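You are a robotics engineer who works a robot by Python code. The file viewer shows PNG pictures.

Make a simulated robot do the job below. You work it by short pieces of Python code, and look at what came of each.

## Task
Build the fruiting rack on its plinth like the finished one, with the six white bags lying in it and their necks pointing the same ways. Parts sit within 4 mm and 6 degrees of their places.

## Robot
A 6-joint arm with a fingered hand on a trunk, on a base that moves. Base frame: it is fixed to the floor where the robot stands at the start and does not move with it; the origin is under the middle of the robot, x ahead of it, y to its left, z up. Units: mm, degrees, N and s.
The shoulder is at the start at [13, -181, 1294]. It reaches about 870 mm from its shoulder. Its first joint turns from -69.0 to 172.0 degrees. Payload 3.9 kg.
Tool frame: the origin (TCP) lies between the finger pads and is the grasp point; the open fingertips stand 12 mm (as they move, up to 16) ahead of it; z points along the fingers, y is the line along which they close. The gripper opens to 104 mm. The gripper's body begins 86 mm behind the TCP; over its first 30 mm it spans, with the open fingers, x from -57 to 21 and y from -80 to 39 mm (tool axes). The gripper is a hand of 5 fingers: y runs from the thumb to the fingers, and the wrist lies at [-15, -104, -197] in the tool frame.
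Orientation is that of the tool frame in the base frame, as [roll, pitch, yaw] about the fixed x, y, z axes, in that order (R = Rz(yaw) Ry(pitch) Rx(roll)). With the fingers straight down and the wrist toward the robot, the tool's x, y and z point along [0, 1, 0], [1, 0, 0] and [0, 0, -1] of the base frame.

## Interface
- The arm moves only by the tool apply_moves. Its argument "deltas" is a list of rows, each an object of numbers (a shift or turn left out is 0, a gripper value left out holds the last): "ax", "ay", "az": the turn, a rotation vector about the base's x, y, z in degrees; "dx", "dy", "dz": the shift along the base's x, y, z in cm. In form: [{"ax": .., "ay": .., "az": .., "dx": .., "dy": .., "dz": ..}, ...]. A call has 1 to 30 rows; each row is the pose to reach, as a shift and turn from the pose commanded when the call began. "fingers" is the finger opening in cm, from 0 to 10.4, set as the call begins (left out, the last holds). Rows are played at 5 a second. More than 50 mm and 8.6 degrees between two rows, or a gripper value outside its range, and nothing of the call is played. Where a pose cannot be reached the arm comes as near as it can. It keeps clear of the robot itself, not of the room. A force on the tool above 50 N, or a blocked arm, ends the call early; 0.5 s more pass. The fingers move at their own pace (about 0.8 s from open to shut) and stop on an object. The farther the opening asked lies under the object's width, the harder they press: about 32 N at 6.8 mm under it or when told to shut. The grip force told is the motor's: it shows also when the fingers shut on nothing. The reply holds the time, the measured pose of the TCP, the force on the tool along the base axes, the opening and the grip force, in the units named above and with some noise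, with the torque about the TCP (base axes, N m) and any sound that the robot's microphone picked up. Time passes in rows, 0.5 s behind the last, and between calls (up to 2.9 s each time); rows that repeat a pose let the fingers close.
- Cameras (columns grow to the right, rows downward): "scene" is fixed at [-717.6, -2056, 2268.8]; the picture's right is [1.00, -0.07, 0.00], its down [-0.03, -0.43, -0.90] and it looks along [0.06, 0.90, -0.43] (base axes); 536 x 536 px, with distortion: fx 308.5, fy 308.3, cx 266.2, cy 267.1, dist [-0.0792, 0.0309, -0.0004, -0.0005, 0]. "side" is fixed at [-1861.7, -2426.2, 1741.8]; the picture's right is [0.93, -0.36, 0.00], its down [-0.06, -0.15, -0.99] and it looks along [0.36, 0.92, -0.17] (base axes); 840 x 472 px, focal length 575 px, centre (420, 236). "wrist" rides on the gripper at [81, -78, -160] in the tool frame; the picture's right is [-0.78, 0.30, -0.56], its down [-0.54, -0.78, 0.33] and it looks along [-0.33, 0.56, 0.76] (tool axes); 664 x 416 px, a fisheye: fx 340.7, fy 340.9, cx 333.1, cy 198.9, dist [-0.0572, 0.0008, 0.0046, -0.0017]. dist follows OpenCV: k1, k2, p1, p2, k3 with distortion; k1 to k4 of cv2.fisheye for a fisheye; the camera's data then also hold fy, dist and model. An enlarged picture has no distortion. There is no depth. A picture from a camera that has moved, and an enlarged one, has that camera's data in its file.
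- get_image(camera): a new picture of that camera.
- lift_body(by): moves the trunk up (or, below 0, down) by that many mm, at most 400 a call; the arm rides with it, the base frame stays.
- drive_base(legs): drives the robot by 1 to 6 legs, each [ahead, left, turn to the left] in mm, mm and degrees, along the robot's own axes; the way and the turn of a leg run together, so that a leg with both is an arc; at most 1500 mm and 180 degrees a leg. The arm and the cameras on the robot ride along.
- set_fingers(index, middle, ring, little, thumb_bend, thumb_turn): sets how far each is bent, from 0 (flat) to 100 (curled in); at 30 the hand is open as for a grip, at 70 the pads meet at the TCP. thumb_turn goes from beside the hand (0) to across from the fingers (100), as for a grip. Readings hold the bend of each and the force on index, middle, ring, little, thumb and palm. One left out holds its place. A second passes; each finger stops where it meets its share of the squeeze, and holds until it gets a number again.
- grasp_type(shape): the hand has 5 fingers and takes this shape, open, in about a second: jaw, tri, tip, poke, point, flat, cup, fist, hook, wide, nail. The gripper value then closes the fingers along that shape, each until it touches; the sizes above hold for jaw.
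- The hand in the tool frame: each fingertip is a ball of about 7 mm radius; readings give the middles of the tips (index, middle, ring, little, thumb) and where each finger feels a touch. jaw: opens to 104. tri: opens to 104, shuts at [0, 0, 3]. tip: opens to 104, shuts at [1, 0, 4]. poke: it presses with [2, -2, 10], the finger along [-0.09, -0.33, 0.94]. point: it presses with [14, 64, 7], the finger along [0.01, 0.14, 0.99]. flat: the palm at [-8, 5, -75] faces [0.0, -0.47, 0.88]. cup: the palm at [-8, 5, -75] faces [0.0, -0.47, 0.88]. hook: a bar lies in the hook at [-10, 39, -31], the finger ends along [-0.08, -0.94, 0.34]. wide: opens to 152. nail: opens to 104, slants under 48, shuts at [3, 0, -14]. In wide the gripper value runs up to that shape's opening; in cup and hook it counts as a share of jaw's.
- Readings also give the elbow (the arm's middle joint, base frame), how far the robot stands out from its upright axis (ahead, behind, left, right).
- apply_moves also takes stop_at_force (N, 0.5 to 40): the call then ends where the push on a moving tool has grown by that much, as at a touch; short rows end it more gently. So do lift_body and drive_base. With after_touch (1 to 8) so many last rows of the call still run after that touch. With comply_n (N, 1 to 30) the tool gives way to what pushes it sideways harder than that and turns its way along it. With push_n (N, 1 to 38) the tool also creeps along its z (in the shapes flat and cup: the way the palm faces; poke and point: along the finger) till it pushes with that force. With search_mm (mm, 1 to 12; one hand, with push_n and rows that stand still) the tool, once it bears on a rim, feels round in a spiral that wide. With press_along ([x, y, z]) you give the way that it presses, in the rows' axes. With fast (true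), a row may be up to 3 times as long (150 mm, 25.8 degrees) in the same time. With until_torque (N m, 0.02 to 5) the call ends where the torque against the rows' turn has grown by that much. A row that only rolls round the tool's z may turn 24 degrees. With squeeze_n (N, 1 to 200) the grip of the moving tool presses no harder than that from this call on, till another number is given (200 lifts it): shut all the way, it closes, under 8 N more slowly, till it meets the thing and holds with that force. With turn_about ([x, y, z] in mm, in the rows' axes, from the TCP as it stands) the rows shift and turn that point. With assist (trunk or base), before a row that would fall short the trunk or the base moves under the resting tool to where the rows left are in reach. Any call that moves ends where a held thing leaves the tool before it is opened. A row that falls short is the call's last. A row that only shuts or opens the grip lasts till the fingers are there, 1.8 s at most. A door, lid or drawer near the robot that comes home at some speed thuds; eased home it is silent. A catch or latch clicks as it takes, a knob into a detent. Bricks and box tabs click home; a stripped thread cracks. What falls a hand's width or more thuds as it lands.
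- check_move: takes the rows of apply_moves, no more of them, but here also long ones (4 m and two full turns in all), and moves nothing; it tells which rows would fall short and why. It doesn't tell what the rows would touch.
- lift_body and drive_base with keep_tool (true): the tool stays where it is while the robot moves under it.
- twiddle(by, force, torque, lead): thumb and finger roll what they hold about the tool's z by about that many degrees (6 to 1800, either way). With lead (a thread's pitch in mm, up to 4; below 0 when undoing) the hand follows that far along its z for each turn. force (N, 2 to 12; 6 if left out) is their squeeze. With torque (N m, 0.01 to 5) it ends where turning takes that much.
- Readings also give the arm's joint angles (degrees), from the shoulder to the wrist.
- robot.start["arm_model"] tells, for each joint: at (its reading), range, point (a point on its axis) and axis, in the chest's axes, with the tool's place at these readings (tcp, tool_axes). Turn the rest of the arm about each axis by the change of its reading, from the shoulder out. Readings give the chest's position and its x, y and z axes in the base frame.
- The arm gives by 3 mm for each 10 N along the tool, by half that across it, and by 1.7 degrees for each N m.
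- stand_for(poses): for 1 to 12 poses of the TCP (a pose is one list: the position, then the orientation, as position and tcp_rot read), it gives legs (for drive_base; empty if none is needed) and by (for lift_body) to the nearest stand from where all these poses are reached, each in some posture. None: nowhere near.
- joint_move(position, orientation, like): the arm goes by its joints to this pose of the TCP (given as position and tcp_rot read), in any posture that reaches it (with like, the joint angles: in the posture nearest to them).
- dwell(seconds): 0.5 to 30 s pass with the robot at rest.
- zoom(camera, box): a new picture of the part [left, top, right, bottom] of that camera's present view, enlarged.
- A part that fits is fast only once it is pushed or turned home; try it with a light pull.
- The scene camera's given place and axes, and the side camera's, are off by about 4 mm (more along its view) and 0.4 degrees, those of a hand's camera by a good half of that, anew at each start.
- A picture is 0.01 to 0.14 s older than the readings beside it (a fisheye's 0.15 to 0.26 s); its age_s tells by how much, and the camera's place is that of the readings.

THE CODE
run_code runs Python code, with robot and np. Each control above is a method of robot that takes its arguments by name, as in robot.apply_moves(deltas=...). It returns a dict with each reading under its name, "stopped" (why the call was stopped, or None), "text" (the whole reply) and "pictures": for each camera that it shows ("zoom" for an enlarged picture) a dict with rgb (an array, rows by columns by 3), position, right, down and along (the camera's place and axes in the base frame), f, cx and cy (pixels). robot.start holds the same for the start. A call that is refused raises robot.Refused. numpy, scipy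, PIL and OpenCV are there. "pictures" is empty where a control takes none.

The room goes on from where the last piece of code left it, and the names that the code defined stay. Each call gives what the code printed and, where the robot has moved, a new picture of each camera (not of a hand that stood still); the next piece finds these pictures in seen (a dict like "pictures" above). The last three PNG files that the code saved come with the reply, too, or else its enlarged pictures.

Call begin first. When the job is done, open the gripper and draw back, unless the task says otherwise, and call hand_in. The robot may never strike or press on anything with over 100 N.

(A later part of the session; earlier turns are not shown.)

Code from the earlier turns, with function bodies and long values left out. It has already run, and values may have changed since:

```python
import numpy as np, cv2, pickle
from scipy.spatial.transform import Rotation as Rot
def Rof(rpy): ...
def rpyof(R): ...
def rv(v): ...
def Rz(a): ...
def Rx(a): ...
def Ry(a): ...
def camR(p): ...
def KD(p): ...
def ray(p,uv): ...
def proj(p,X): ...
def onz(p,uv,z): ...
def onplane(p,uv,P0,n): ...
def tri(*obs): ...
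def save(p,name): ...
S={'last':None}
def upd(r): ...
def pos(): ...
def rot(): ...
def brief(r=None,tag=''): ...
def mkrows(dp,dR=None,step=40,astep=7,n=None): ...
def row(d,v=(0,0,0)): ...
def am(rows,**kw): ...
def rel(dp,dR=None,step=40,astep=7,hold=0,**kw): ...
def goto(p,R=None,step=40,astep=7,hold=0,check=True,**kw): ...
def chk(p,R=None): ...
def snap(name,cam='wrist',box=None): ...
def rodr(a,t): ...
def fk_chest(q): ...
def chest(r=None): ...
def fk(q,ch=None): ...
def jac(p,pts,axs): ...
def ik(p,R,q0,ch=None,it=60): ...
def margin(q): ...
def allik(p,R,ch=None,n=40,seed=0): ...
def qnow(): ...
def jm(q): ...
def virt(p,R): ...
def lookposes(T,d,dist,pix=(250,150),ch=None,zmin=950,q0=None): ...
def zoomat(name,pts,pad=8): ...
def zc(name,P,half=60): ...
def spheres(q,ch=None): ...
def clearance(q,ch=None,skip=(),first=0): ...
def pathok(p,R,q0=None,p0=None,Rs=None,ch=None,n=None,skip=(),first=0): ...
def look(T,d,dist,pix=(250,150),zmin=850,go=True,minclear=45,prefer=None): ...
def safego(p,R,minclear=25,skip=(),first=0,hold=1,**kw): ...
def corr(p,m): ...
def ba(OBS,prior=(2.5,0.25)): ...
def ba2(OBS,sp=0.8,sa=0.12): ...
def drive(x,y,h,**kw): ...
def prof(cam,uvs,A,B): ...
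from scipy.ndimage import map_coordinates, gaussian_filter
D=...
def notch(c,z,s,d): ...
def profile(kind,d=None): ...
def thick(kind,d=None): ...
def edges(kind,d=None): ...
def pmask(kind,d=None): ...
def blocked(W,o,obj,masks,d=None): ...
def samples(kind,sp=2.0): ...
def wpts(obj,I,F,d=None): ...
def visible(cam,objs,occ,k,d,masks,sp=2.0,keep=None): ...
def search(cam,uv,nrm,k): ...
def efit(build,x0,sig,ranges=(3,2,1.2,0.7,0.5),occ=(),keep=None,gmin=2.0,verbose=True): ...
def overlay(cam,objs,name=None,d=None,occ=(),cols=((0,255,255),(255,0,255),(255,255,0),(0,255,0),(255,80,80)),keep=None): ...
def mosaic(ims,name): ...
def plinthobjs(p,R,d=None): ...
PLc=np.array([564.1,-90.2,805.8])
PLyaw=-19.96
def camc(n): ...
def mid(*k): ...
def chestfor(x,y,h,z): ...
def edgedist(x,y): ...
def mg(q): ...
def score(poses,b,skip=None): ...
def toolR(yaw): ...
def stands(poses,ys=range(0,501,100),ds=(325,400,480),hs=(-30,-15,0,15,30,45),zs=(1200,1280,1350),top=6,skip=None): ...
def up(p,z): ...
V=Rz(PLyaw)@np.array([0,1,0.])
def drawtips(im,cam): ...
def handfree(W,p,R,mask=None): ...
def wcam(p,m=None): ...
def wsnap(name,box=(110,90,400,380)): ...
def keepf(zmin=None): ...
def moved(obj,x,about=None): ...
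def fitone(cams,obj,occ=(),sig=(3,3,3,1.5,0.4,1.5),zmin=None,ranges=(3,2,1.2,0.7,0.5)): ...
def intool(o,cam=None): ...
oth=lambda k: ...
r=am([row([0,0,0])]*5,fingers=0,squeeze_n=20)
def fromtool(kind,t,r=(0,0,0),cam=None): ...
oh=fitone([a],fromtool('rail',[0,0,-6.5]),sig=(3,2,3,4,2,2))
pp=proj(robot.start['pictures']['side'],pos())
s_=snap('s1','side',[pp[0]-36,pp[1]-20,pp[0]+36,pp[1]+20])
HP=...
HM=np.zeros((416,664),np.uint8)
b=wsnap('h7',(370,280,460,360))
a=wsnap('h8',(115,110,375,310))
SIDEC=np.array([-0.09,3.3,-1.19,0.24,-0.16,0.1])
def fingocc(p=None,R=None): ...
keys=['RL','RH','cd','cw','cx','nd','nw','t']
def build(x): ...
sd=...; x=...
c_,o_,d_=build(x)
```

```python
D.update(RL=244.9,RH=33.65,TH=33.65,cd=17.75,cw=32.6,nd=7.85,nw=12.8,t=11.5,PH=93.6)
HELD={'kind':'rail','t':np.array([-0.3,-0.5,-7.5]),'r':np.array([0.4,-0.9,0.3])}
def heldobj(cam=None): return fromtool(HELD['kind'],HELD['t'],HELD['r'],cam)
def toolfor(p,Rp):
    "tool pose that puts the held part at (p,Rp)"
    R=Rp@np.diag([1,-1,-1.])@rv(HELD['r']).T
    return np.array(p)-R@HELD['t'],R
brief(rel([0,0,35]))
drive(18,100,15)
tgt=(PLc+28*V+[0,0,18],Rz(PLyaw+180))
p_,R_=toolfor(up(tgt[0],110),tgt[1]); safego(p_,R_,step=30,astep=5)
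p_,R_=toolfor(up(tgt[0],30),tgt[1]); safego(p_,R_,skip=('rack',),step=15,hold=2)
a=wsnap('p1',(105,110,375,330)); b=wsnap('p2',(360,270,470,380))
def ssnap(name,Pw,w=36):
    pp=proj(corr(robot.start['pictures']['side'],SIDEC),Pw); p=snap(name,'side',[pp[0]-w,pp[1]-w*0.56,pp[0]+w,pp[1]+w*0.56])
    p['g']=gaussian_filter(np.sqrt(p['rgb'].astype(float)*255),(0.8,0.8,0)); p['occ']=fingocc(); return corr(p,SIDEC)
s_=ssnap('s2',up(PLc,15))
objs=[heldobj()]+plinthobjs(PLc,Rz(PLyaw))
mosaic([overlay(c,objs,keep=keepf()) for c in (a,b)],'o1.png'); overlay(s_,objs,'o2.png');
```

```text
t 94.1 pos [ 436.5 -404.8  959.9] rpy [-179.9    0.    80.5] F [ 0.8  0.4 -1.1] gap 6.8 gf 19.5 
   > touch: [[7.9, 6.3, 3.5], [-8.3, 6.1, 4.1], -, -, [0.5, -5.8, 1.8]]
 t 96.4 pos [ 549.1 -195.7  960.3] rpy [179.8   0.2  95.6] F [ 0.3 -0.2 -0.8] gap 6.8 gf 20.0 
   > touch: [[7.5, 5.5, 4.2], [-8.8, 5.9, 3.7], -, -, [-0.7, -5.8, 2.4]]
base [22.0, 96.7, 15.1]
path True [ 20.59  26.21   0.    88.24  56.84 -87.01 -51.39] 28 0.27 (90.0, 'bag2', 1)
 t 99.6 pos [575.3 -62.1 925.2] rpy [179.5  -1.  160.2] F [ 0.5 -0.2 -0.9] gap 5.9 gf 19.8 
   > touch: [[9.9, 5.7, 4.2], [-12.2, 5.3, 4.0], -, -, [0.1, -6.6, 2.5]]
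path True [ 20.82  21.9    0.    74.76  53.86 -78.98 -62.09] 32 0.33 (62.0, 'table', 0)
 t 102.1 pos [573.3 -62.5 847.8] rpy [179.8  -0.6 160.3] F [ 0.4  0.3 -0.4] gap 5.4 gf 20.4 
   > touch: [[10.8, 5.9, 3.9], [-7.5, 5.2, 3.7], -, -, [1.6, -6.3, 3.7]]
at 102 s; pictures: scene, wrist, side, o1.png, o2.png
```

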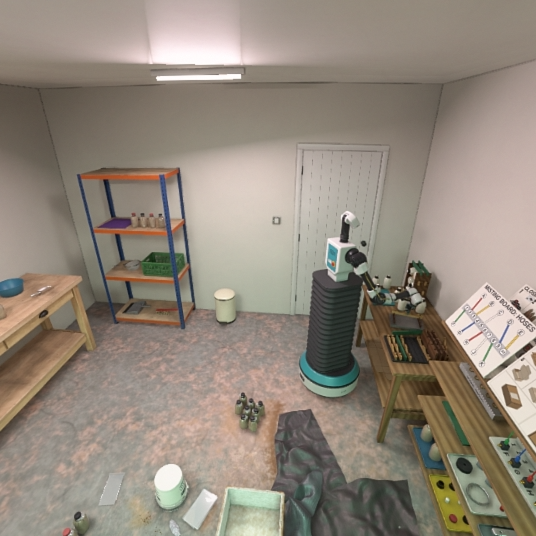

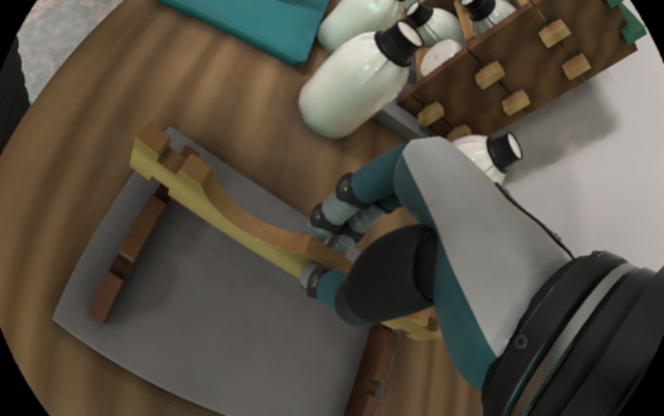

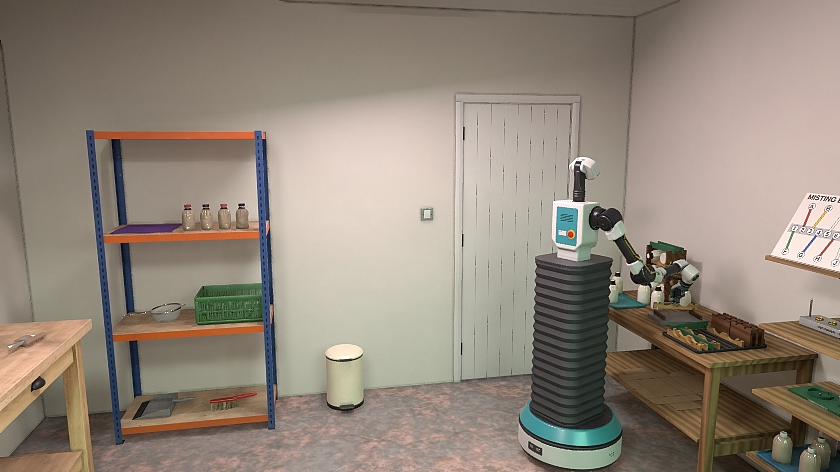

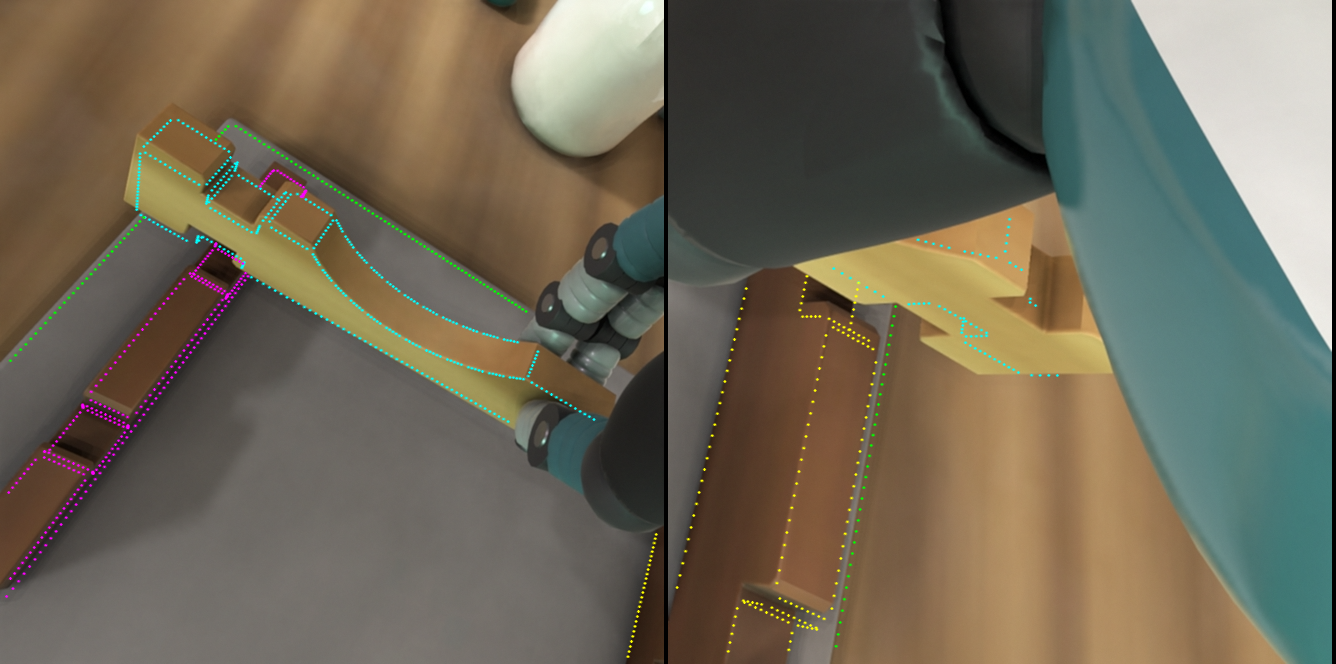

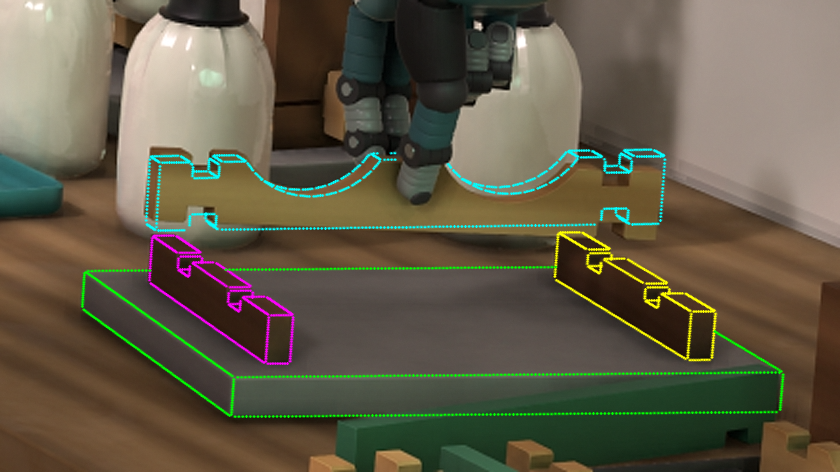

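```python
ms = r'''
RPL=Rz(PLyaw)
PLACED={}
def rackobjs(): return plinthobjs(PLc,RPL)+[v for v in PLACED.values() if v[0]!='bag']
def rackocc(): return [v for v in PLACED.values() if v[0]=='bag']
def shiftcam(c,x):
    q=dict(c); Rr=rv(x[3:6]); q['position']=c['tcp']+Rr@(c['position']-c['tcp'])+x[:3]
    for k in('right','down','along'): q[k]=Rr@c[k]
    return q
def relerr(o,tgt):
    "held part against its place, in the place's axes: shift, turn"
    return tgt[2].T@(o[1]-tgt[1]),Rot.from_matrix(tgt[2].T@o[2]).as_rotvec(degrees=True)
CAMOFF=np.zeros(6)
def measure(tgt,boxes,ref=None,side=True,ranges=(5,3,2,1.2,0.7,0.5),show=True,sw=36,sig=(2,1.5,2,3,3,1.5),extra=()):
    global CAMOFF,LASTM
    cams=[wsnap('m%d'%i,b) for i,b in enumerate(boxes)]
    sc_=[ssnap('ms',(tgt[1]+pos())/2-[0,0,15],sw)] if side else []
    ref=rackobjs() if ref is None else ref; occ=[o for o in rackobjs() if not any(o[0]==r[0] and np.allclose(o[1],r[1]) for r in ref)]+rackocc()+list(extra)
    h0=heldobj(); c0=cams[0]
    def build(x):
        Rr=rv(x[9:12]); h=moved(h0,x[:6]); h=(h[0],c0['tcp']+Rr@(h[1]-c0['tcp'])+x[6:9],Rr@h[2])
        return [shiftcam(c,x[6:12]) for c in cams]+[corr(c,np.r_[0,0,0,x[12:15]]) for c in sc_],[h]+ref,D
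    x,sd=efit(build,np.r_[np.zeros(6),CAMOFF,np.zeros(3)],list(sig)+[2,2,2,.4,.4,.4]+[.02,.02,.03],occ=occ,keep=keepf(),ranges=ranges)
    cs,objs,_=build(x); HELD['t'],HELD['r']=intool(moved(h0,x[:6]),c0); CAMOFF=x[6:12]
    e=relerr(objs[0],tgt); print('  in hand',HELD['t'],HELD['r'],'camoff',CAMOFF,'side',x[12:]*57); print('  ERR shift',e[0],'turn',e[1],'sd',sd[:6])
    if show:
        mosaic([overlay(c,objs,occ=occ,keep=keepf()) for c in cs[:len(cams)]],'o1.png')
        if side: overlay(cs[-1],objs,'o2.png',occ=occ)
    LASTM=objs[0]; return objs[0]
def correct(o,tgt,dz,**kw):
    "move so that the measured part o comes to dz above its place"
    dR=tgt[2]@o[2].T; tcp=pos()+CAMOFF[:3]
    new=tgt[1]+[0,0,dz]+dR@(tcp-o[1]); kw.setdefault('step',6); kw.setdefault('astep',2); kw.setdefault('hold',2)
    r=rel(new-tcp,dR,**kw); brief(r); return r
RB=[(105,110,375,330),(350,280,460,400)]
'''
open('/workdir/ms.py','w').write(ms); exec(ms)
tgt=('rail',PLc+28*V+[0,0,18],Rz(PLyaw+180))
HELD['r']=np.array([0.4,1.6,0.3])
o=measure(tgt,RB); print(S['last']['fingertips'])
r=upd(robot.dwell(seconds=2)); brief(r); print(r['fingertips'],r['finger forces'])
o=measure(tgt,RB,ranges=(2,1,0.5))
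```

```text
fit n 1864 med|e| 0.15 inl 0.82
  in hand [ 0.89 -0.57 -7.1 ] [2.52 2.37 0.13] camoff [ 0.15 -2.17 -1.17  0.15 -0.35 -0.13] side [-1.18  0.34 -1.31]
  ERR shift [ 0.78  1.44 29.93] turn [ 2.07 -2.69  0.01] sd [0.06 0.08 0.1  0.15 0.06 0.04]
[[10.7, 10.2, 4.3], [-6.4, 9.5, 3.5], [-25.5, -4.0, -66.0], [-37.0, -5.7, -70.0], [0.7, -10.9, 2.9]]
 t 104.1 pos [572.8 -64.2 847.7] rpy [179.8  -0.6 160.3] F [ 0.4  0.4 -0.3] gap 5.4 gf 20.3 
   > touch: [[10.1, 5.7, 4.3], [-7.9, 5.0, 3.5], -, -, [1.1, -5.9, 3.8]]
[[10.7, 10.2, 4.3], [-6.4, 9.5, 3.5], [-25.5, -4.0, -66.0], [-37.0, -5.7, -70.0], [0.7, -10.9, 2.9]] [8.9, 10.5, 0.0, 0.0, 19.6, 0.0]
  fit n 1872 med|e| 0.14 inl 0.83
  in hand [ 0.76 -0.52 -6.92] [2.5  2.27 0.16] camoff [ 0.11 -1.07 -0.64  0.25 -0.25 -0.12] side [-1.17  0.21 -1.46]
  ERR shift [ 0.94  2.15 30.19] turn [ 1.98 -2.72  0.  ] sd [0.05 0.08 0.09 0.15 0.06 0.03]
at 104 s; pictures: scene, wrist, side, o1.png, o2.png
```

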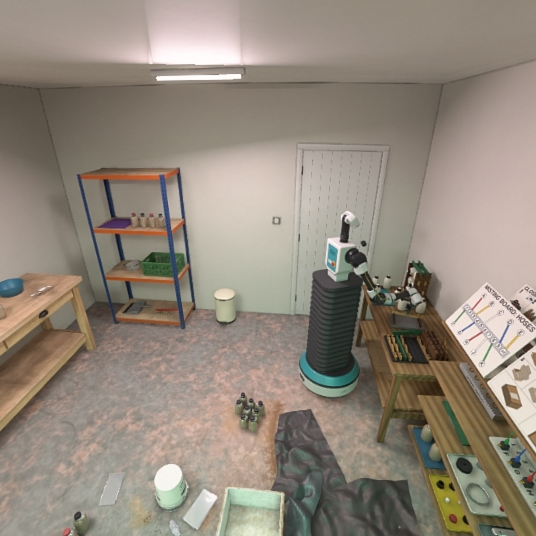

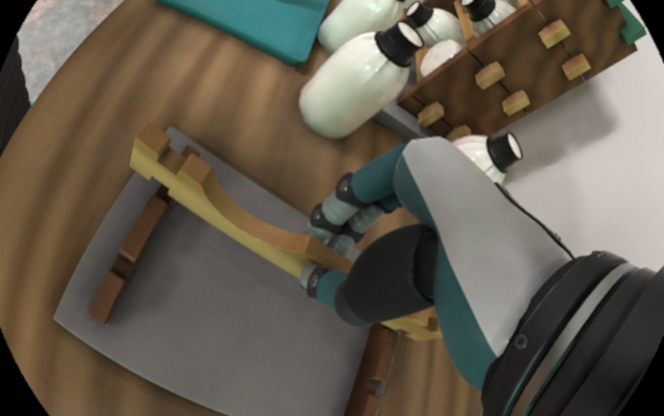

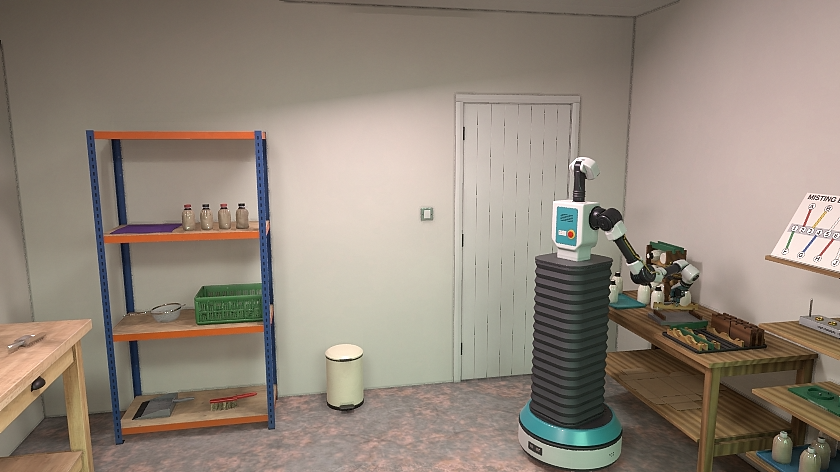

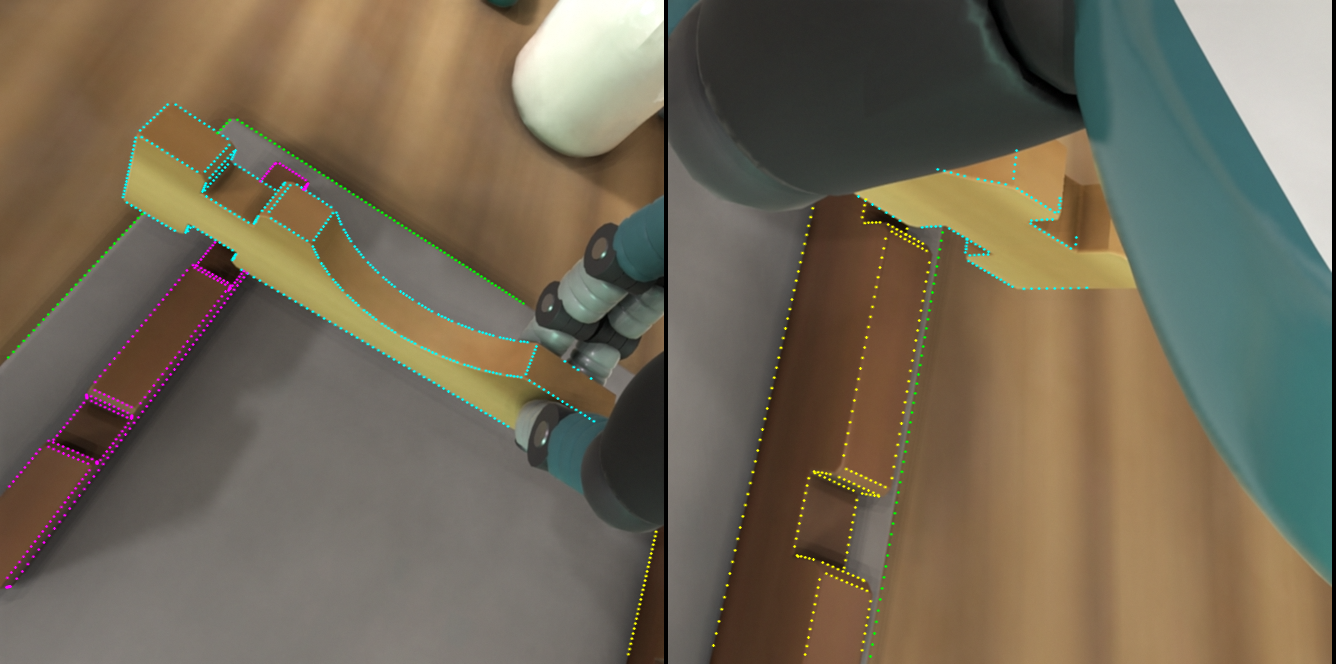

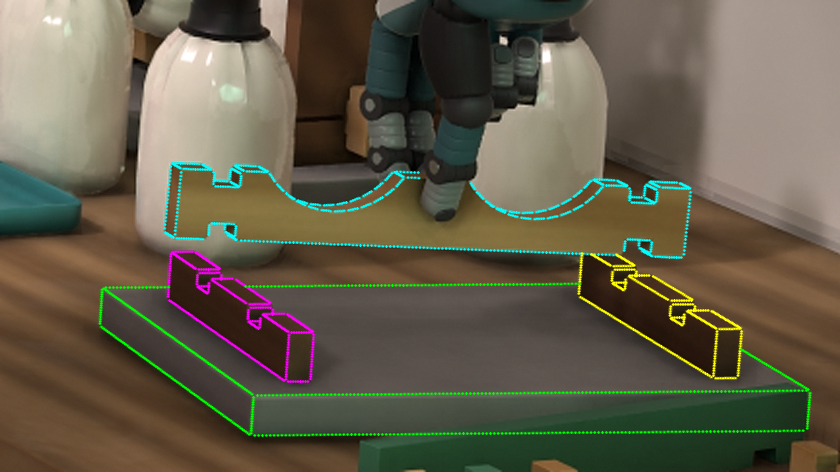

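```python
correct(o,tgt,19)
RB=[(105,110,375,330),(115,120,225,230),(350,280,460,400)]
o=measure(tgt,RB,ranges=(3,2,2,1.2,1.2,0.7,0.5))
```

```text
t 105.0 pos [575.6 -61.6 834.7] rpy [178.1   1.8 160.3] F [ 0.3 -0.6 -0.6] gap 5.7 gf 20.2 
   > touch: [[10.2, 6.1, 4.1], [-9.0, 4.6, 3.4], -, -, [0.1, -6.8, 3.1]]
  fit n 1885 med|e| 0.17 inl 0.76
  in hand [-0.37  1.5  -5.92] [3.5  1.13 2.52] camoff [-1.25 -1.89  0.49  0.35 -0.23 -0.11] side [-1.04  0.16 -1.36]
  ERR shift [-0.69 -1.87 17.37] turn [ 1.15  0.72 -2.38] sd [0.05 0.13 0.1  0.24 0.07 0.07]
at 105 s; pictures: scene, wrist, side, o2.png
```

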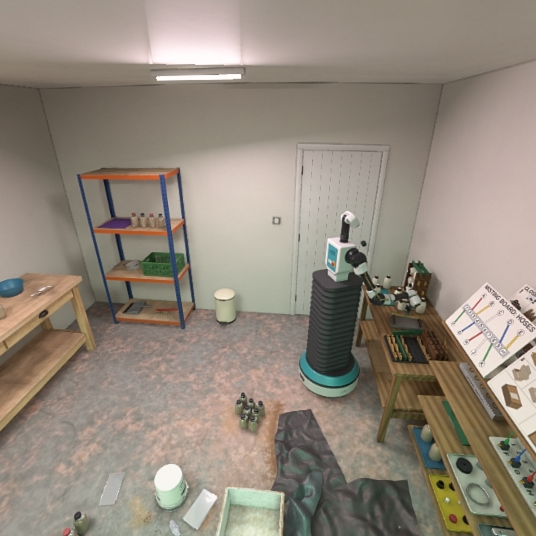

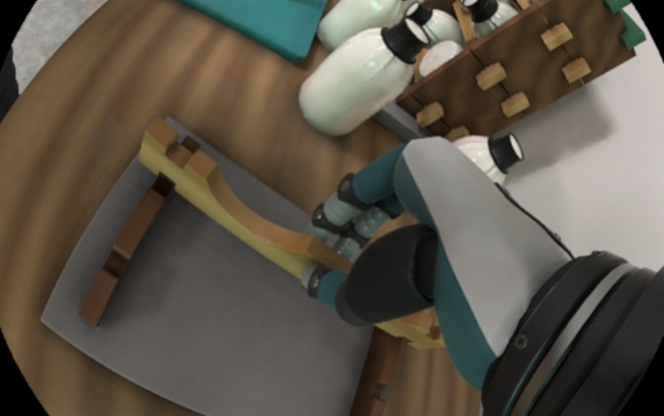

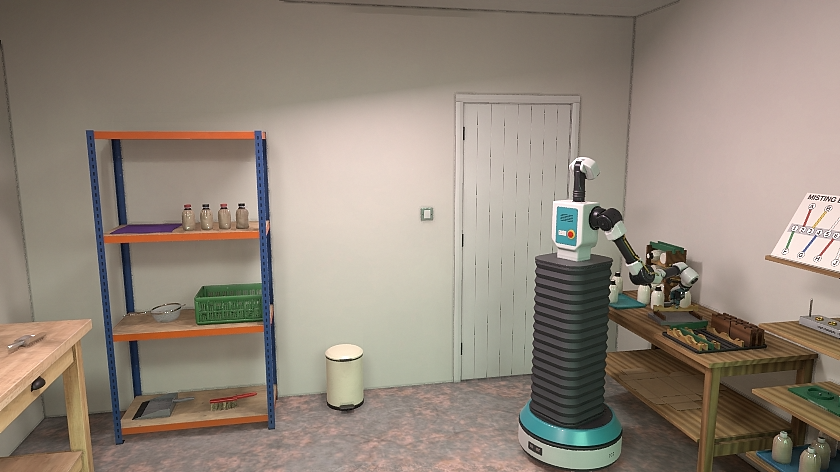

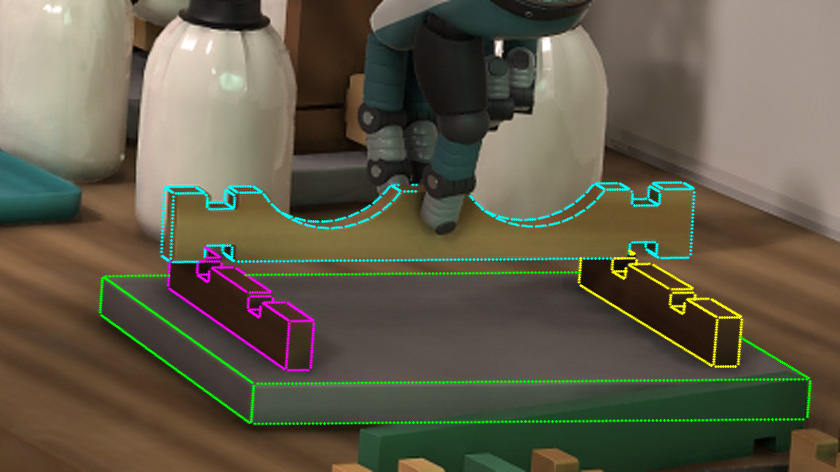

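```python
def inhand(boxes=((105,110,375,330),(350,280,460,400)),sig=(2,1.5,2,3,3,3),ranges=(6,4,2,1.2,0.7,0.5),show=False):
    cams=[wsnap('m%d'%i,b) for i,b in enumerate(boxes)]; h0=heldobj()
    x,sd=efit(lambda x:(cams,[moved(h0,x)],D),np.zeros(6),sig,keep=keepf(),ranges=ranges,occ=rackobjs())
    o=moved(h0,x); HELD['t'],HELD['r']=intool(o); print('  in hand',HELD['t'],HELD['r'])
    if show: mosaic([overlay(c,[o],keep=keepf()) for c in cams[:2]],'o1.png')
    return o
brief(rel([0,0,8],step=4))
inhand()
for i in range(3):
    r=upd(robot.dwell(seconds=0.7)); print(r['fingertips'][:2],r['fingertips'][4],r['touch'],r['finger forces']); inhand()
r=am([row([0,0,0])]*4,squeeze_n=9); brief(r)
for i in range(3):
    r=upd(robot.dwell(seconds=0.7)); print(r['fingertips'][:2],r['fingertips'][4],r['touch'],r['finger forces']); inhand(show=i==2)
```

```text
t 105.8 pos [576.4 -61.6 844.4] rpy [178.1   1.8 160.3] F [-0.3 -0.1 -0.1] gap 5.7 gf 19.9 
   > touch: [[10.0, 6.6, 3.9], [-9.0, 5.3, 4.0], -, -, [-0.6, -5.8, 3.2]]
  fit n 273 med|e| 0.05 inl 0.96
  in hand [ 0.15 -0.31 -6.87] [2.9  1.42 0.83]
[[10.7, 10.2, 4.3], [-9.1, 9.7, 4.0]] [0.7, -10.9, 2.9] [[10.4, 6.1, 3.9], [-9.3, 5.1, 3.3], None, None, [-0.6, -6.2, 3.4]] [9.4, 9.7, 0.0, 0.0, 19.2, 0.0]
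  fit n 272 med|e| 0.05 inl 0.96
  in hand [ 0.15 -0.32 -6.86] [2.87 1.42 0.84]
[[10.7, 10.2, 4.3], [-9.1, 9.7, 4.0]] [0.7, -10.9, 2.9] [[9.7, 6.2, 4.0], [-8.9, 5.2, 3.7], None, None, [-0.1, -6.6, 2.5]] [9.4, 9.7, 0.1, 0.0, 19.1, 0.0]
  fit n 272 med|e| 0.05 inl 0.96
  in hand [ 0.14 -0.33 -6.87] [2.86 1.43 0.83]
[[10.7, 10.2, 4.3], [-9.1, 9.7, 4.0]] [0.7, -10.9, 2.9] [[10.2, 5.9, 3.8], [-9.1, 4.2, 4.4], None, None, [-0.1, -5.9, 2.7]] [9.5, 9.7, 0.1, 0.0, 19.1, 0.0]
  fit n 273 med|e| 0.05 inl 0.96
  in hand [ 0.15 -0.32 -6.86] [2.87 1.42 0.84]
 t 109.2 pos [576.3 -61.4 844.3] rpy [178.1   1.8 160.3] F [-0.1  0.2 -0.5] gap 5.9 gf 9.2 
   > touch: [[8.9, 3.4, 4.0], [-8.8, 4.3, 3.9], -, -, [0.1, -7.4, 3.4]]
[[9.2, 8.8, 4.1], [-7.7, 10.9, 4.2]] [0.3, -13.5, 2.7] [[9.6, 4.3, 3.5], [-8.7, 5.0, 3.7], None, None, [0.4, -7.4, 3.5]] [3.8, 4.3, 0.0, 0.1, 8.1, 0.0]
  fit n 269 med|e| 0.05 inl 0.94
  in hand [-0.4  -1.91 -6.62] [-0.18  0.84 -1.44]
[[9.2, 8.8, 4.1], [-7.7, 10.9, 4.2]] [0.3, -13.5, 2.7] [[9.0, 4.1, 3.3], [-9.3, 5.6, 4.0], None, None, [0.4, -7.5, 3.0]] [3.8, 4.3, 0.0, 0.0, 8.0, 0.0]
  fit n 269 med|e| 0.05 inl 0.95
  in hand [-0.4  -1.9  -6.63] [-0.16  0.83 -1.42]
[[9.2, 8.8, 4.1], [-7.7, 10.9, 4.2]] [0.3, -13.5, 2.7] [[9.7, 3.9, 4.3], [-8.6, 5.0, 4.4], None, None, [-0.1, -6.9, 2.8]] [3.9, 4.3, 0.0, 0.1, 8.1, 0.0]
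  fit n 269 med|e| 0.05 inl 0.94
  in hand [-0.4  -1.9  -6.62] [-0.16  0.83 -1.42]
at 111 s; pictures: scene, wrist, side, o1.png
```

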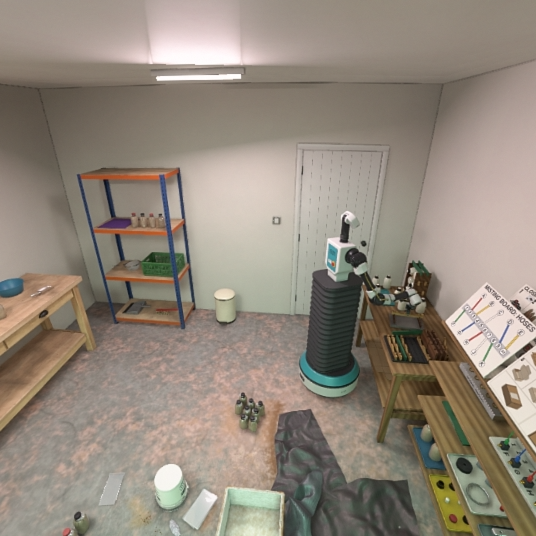

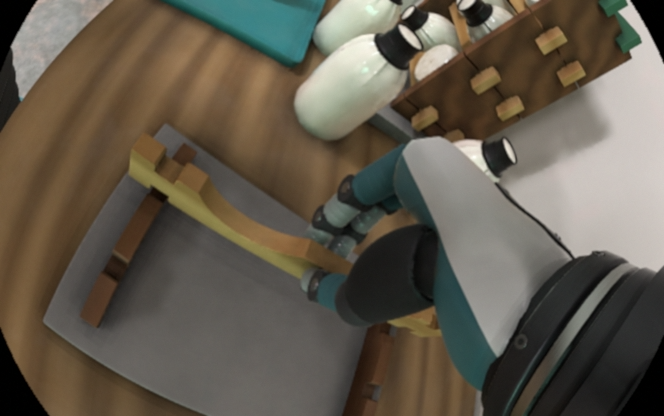

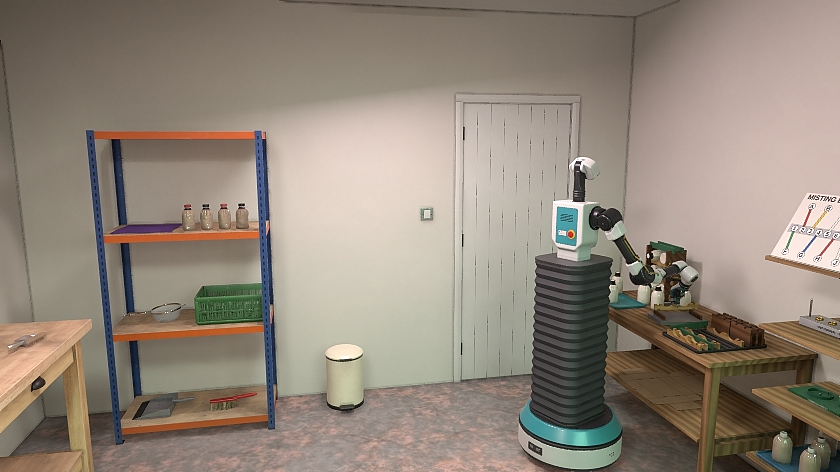

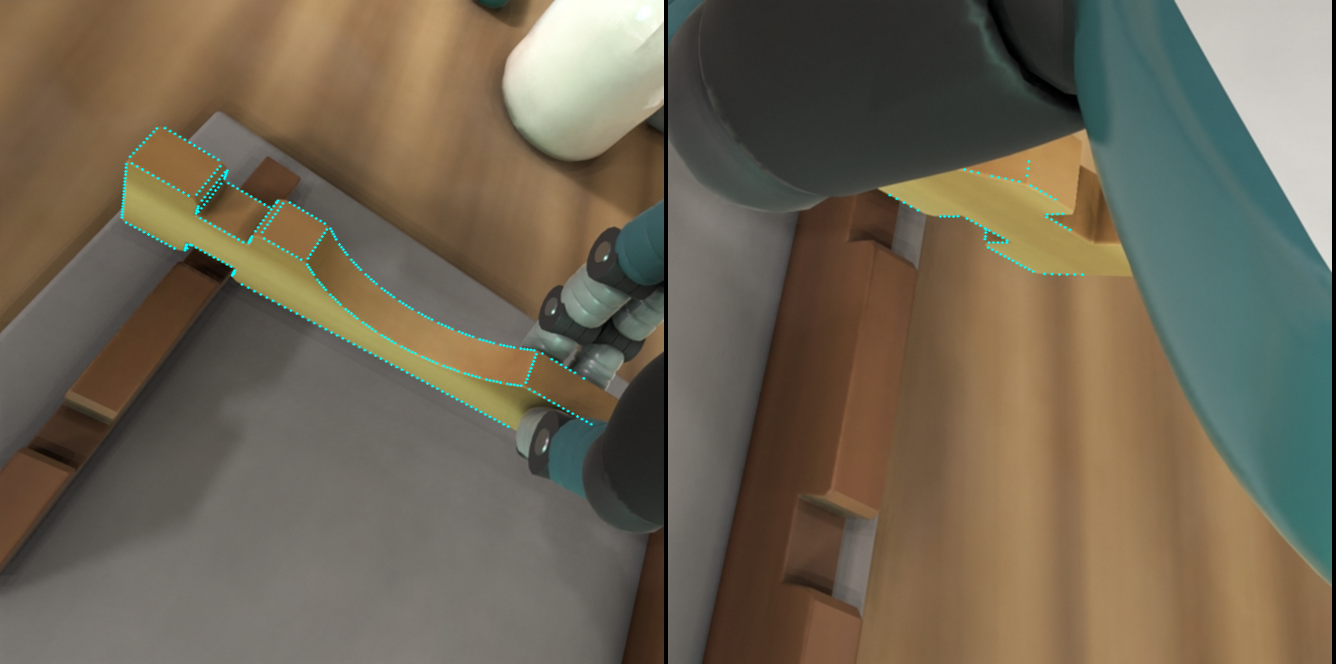

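```python
ms2 = r'''
def measure(tgt,boxes,ref=None,side=True,show=True,sw=36,extra=(),wide=6,hsig=(2,1.5,2,3,3,3)):
    global CAMOFF,LASTM
    cams=[wsnap('m%d'%i,b) for i,b in enumerate(boxes)]
    sc_=[ssnap('ms',(tgt[1]+pos())/2-[0,0,15],sw)] if side else []
    ref=rackobjs() if ref is None else ref
    occ=[o for o in rackobjs() if not any(o[0]==r[0] and np.allclose(o[1],r[1]) for r in ref)]+rackocc()+list(extra)
    h0=heldobj(); c0=cams[0]
    x,sd=efit(lambda x:(cams,[moved(h0,x)],D),np.zeros(6),hsig,keep=keepf(),ranges=(wide,4,2,1.2,0.7,0.5),occ=occ+ref)
    h0=moved(h0,x)
    xc,sd=efit(lambda x:([shiftcam(c,x) for c in cams],ref,D),CAMOFF*0.5,[2,2,2,.3,.3,.3],keep=keepf(),ranges=(5,3,3,2,2,1.2,0.7,0.5),occ=occ+[h0])
    def build(x):
        Rr=rv(x[9:12]); h=moved(h0,x[:6]); h=(h[0],c0['tcp']+Rr@(h[1]-c0['tcp'])+x[6:9],Rr@h[2])
        return [shiftcam(c,x[6:12]) for c in cams]+[corr(c,np.r_[0,0,0,x[12:15]]) for c in sc_],[h]+ref,D
    x=np.r_[np.zeros(6),xc,np.zeros(3)]
    e=relerr(build(x)[1][0],tgt); print('  wrist only',e[0],e[1])
    if side: x,sd=efit(build,x,[1,1,1,1,1,1]+[1,1,1,.3,.3,.3]+[.02,.02,.03],occ=occ,keep=keepf(),ranges=(1.5,1,0.7,0.5))
    cs,objs,_=build(x); HELD['t'],HELD['r']=intool(moved(h0,x[:6]),c0); CAMOFF=x[6:12]
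    e=relerr(objs[0],tgt); print('  in hand',HELD['t'],HELD['r'],'camoff',CAMOFF,'side',x[12:]*57); print('  ERR shift',e[0],'turn',e[1])
    if show:
        mosaic([overlay(c,objs,occ=occ,keep=keepf()) for c in cs[:len(cams)]][:2],'o1.png')
        if side: overlay(cs[-1],objs,'o2.png',occ=occ)
    LASTM=objs[0]; return objs[0]
RB=[(90,110,375,340),(350,280,460,400)]
'''
open('/workdir/ms2.py','w').write(ms2); exec(ms2)
SIDEC=SIDEC+np.r_[0,0,0,np.array([-1.1,0.2,-1.4])/57]
o=measure(tgt,RB,show=False)
correct(o,tgt,19,step=3,astep=0.7)
o=measure(tgt,RB)
```

```text
fit n 269 med|e| 0.05 inl 0.95
  fit n 442 med|e| 0.10 inl 0.94
  wrist only [-0.57  0.74 26.37] [-2.41  1.08  1.59]
  fit n 1907 med|e| 0.14 inl 0.83
  in hand [-0.42 -1.89 -6.63] [-0.11  0.93 -1.46] camoff [-1.78 -1.27 -0.7   0.32 -0.2  -0.14] side [-0.36 -0.09 -0.74]
  ERR shift [-0.61  0.72 26.36] turn [-2.36  0.97  1.62]
 t 112.8 pos [574.6 -60.7 835.9] rpy [-180.    1.  159.] F [ 0.  -0.4  0. ] gap 6.1 gf 8.7 
   > touch: [[8.8, 5.7, 4.0], [-9.3, 5.4, 4.0], -, -, [-0.5, -7.5, 2.8]]
  fit n 277 med|e| 0.05 inl 0.95
  fit n 419 med|e| 0.09 inl 0.94
  wrist only [ 1.    0.39 18.84] [-0.2   0.4  -1.14]
  fit n 1851 med|e| 0.14 inl 0.82
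  in hand [-0.31 -1.63 -6.29] [0.27 0.84 0.12] camoff [-1.46 -1.51  0.09  0.3  -0.29  0.02] side [-0.37 -0.25 -1.03]
  ERR shift [ 0.91  0.28 18.47] turn [-0.11  0.32 -1.14]
at 113 s; pictures: scene, wrist, side, o1.png, o2.png
```

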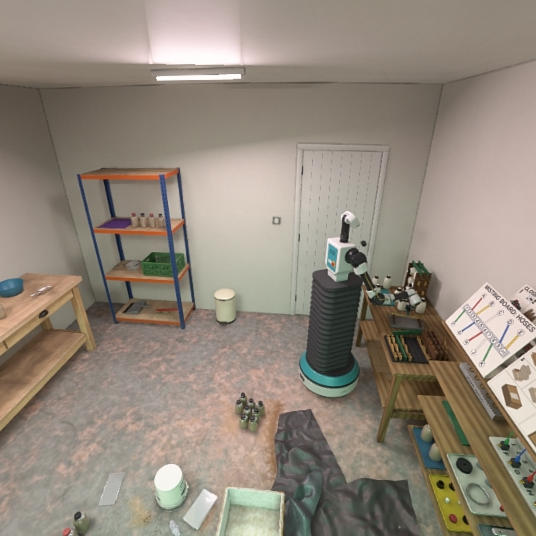

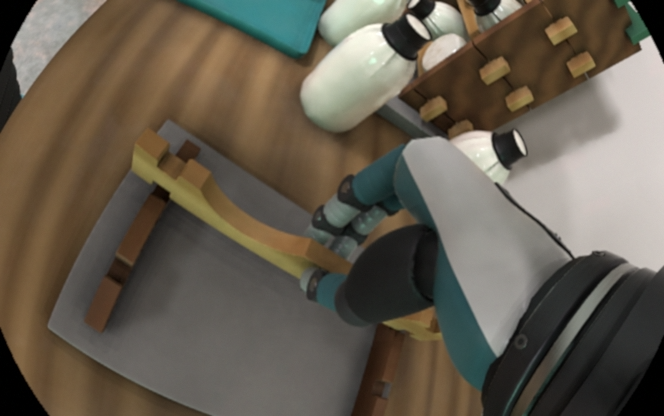

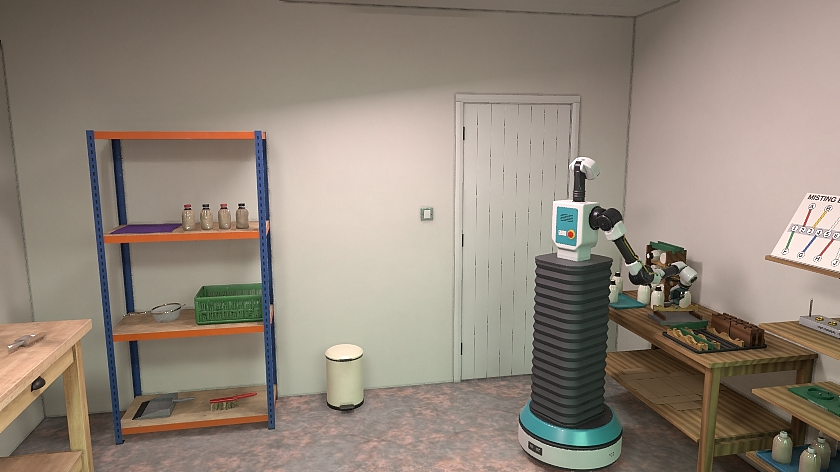

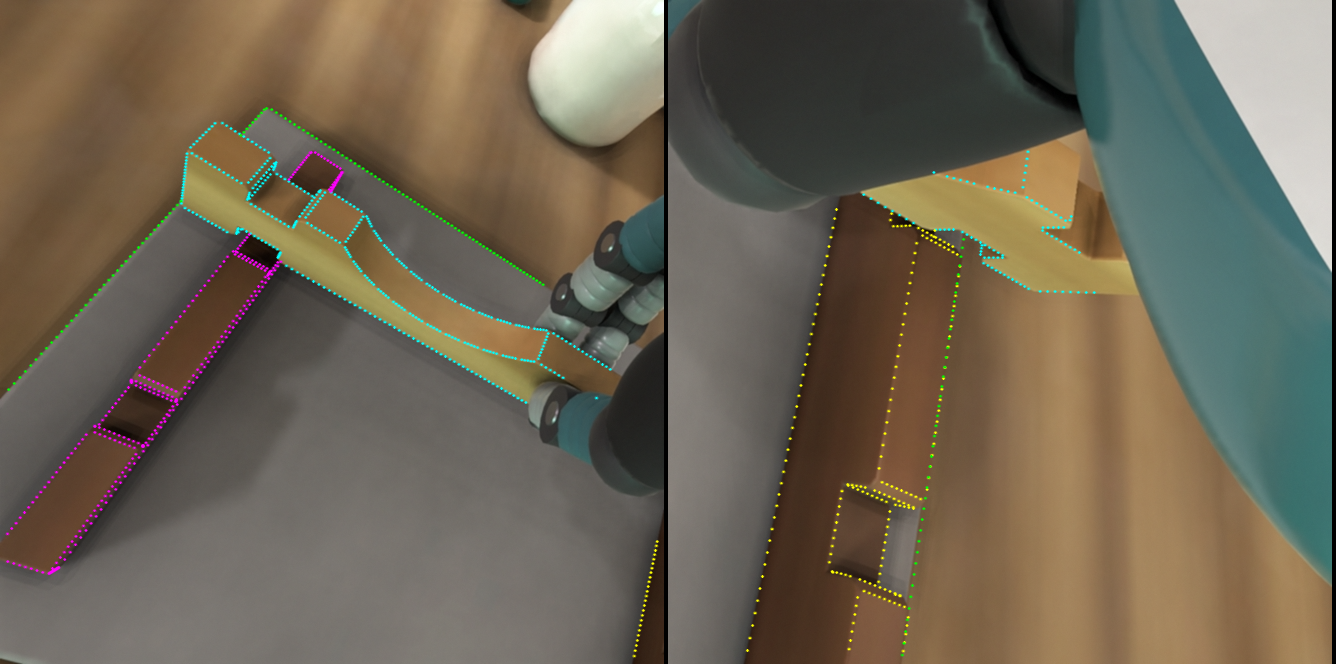

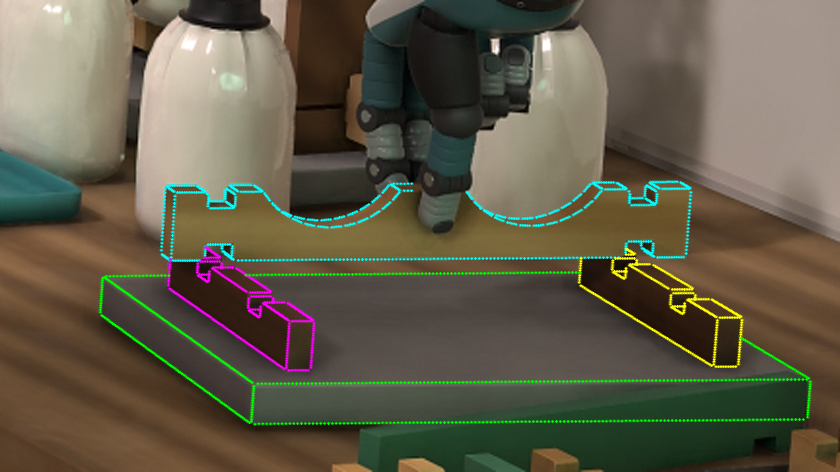

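```python
correct(o,tgt,17,step=2,astep=0.5)
o=measure(tgt,RB,show=False)
correct(o,tgt,11,step=2,astep=0.5,stop_at_force=3)
o=measure(tgt,RB)
```

```text
t 113.9 pos [575.1 -61.5 834.8] rpy [-179.5    0.8  160.1] F [-0.4 -0.1 -0.6] gap 6.1 gf 8.7 
   > touch: [[9.5, 5.1, 2.9], [-9.4, 5.0, 3.8], -, -, [0.7, -7.1, 2.9]]
  fit n 275 med|e| 0.05 inl 0.95
  fit n 422 med|e| 0.09 inl 0.95
  wrist only [-0.78  0.04 17.18] [ 0.31 -0.04 -0.18]
  fit n 1841 med|e| 0.14 inl 0.82
  in hand [-0.24 -1.72 -6.56] [0.24 0.86 0.11] camoff [-0.32 -0.95 -0.42  0.35 -0.09 -0.08] side [-0.42 -0.1  -0.95]
  ERR shift [-0.72 -0.02 17.15] turn [ 0.37 -0.09 -0.14]
 t 115.3 pos [573.9 -60.7 827.7] rpy [179.9   0.8 160.1] F [ 1.5 -1.5 -1.6] gap 6.0 gf 9.0 
   > touch: [[8.9, 5.8, 4.0], [-9.2, 5.4, 3.8], -, -, [-0.5, -7.0, 3.1]]
  fit n 269 med|e| 0.05 inl 0.94
  fit n 389 med|e| 0.09 inl 0.94
  wrist only [ 0.18 -0.35 10.67] [-0.05 -0.08  0.81]
  fit n 1720 med|e| 0.13 inl 0.82
  in hand [-0.66 -1.64 -6.64] [ 0.5   1.08 -0.85] camoff [-0.19 -1.06  0.18  0.39 -0.24 -0.02] side [-0.4  -0.06 -1.13]
  ERR shift [ 0.12 -0.31 10.72] turn [-0.04 -0.18  0.89]
at 115 s; pictures: scene, wrist, side, o1.png, o2.png
```

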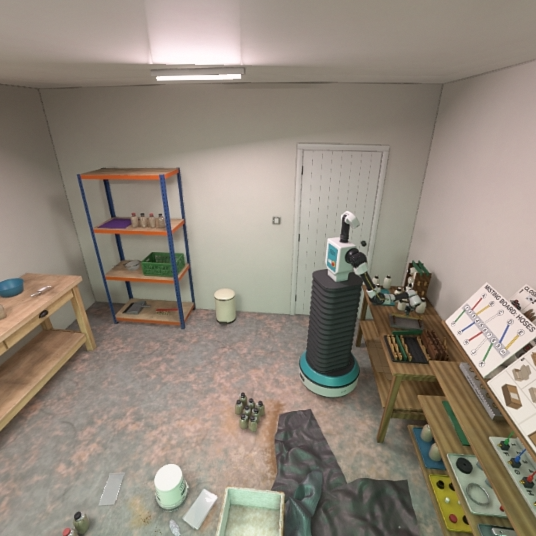

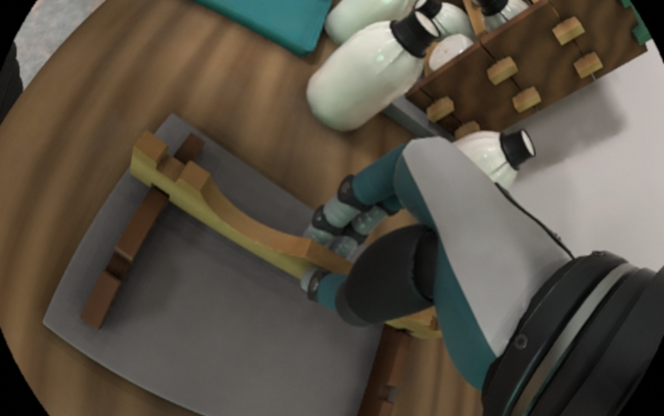

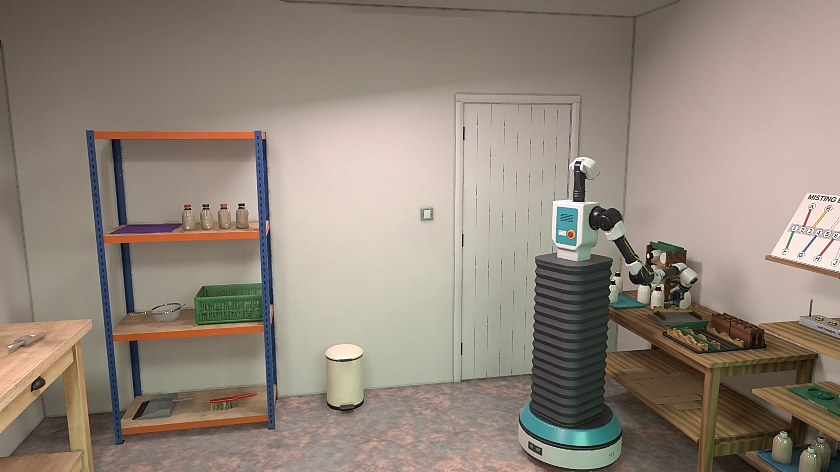

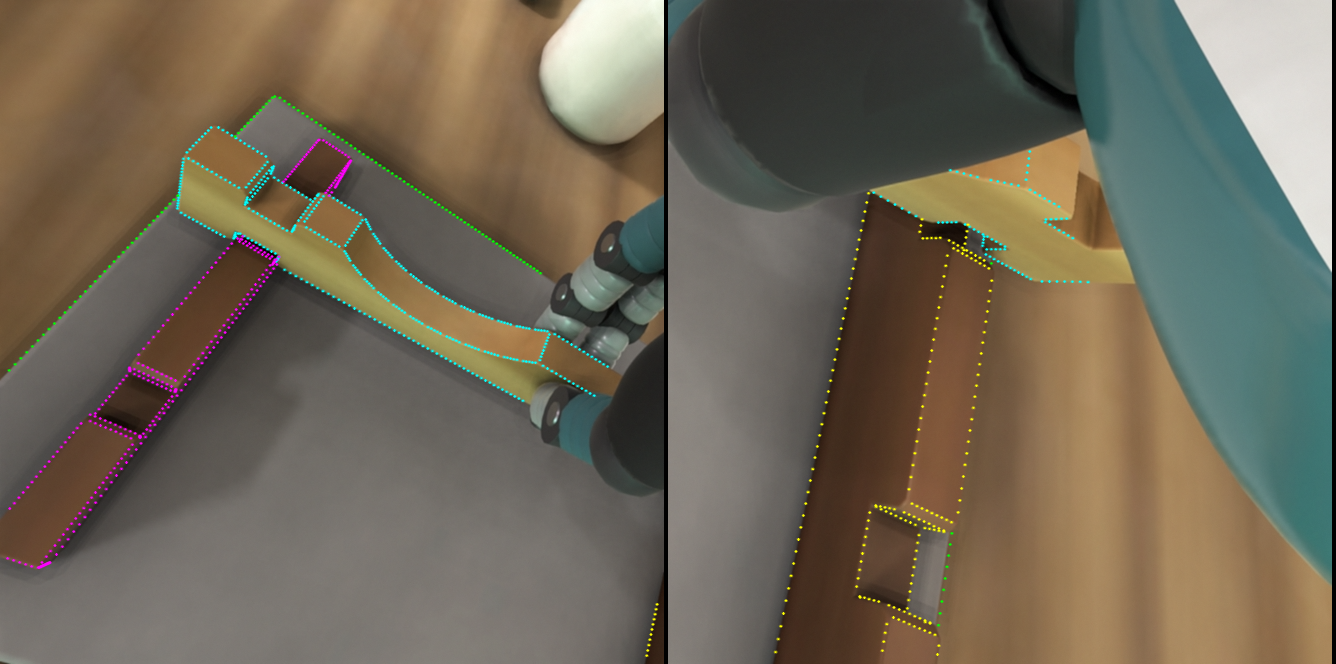

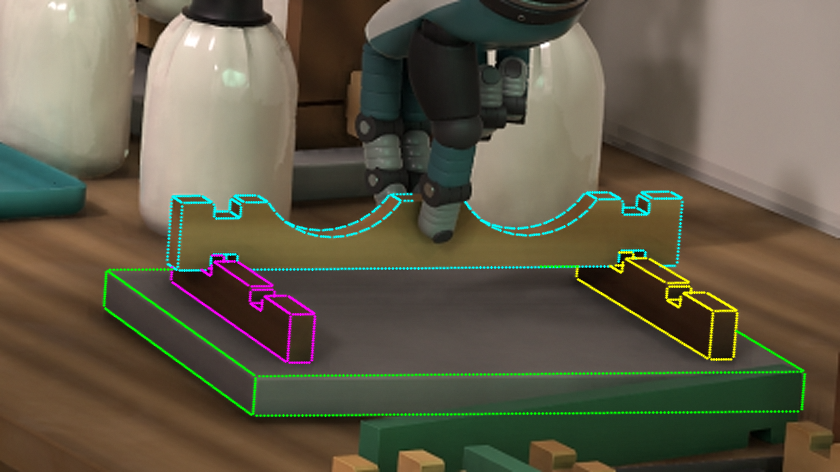

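```python
brief(rel([0,0,-1],Rz(-0.5),hold=1))
brief(rel([0,0,-12],step=1.5,stop_at_force=4))
o=measure(tgt,RB)
```

```text
t 115.9 pos [575.1 -61.2 827.3] rpy [179.7   0.7 159.6] F [ 0.6  0.2 -1.1] gap 6.0 gf 8.8 
   > touch: [[8.9, 5.0, 3.8], [-8.9, 5.6, 4.2], -, -, [-0.3, -7.5, 2.7]]
 t 117.7 pos [574.6 -61.3 817.7] rpy [179.7   0.7 159.6] F [-1.2  0.   1.1] gap 6.0 gf 9.2 
   > touch: [[9.9, 4.7, 3.6], [-9.3, 5.2, 3.9], -, -, [0.5, -6.8, 3.0]]
  fit n 242 med|e| 0.05 inl 0.93
  fit n 386 med|e| 0.09 inl 0.95
  wrist only [-0.59  0.3   0.94] [ 0.14 -0.21  0.02]
  fit n 1606 med|e| 0.14 inl 0.84
  in hand [-0.46 -1.2  -6.04] [ 0.99  0.93 -0.46] camoff [-0.47 -1.34  0.28  0.25 -0.38 -0.06] side [-0.12 -0.   -0.66]
  ERR shift [-0.37 -0.06  0.21] turn [ 0.34  0.03 -0.04]
at 118 s; pictures: scene, wrist, side, o1.png, o2.png
```

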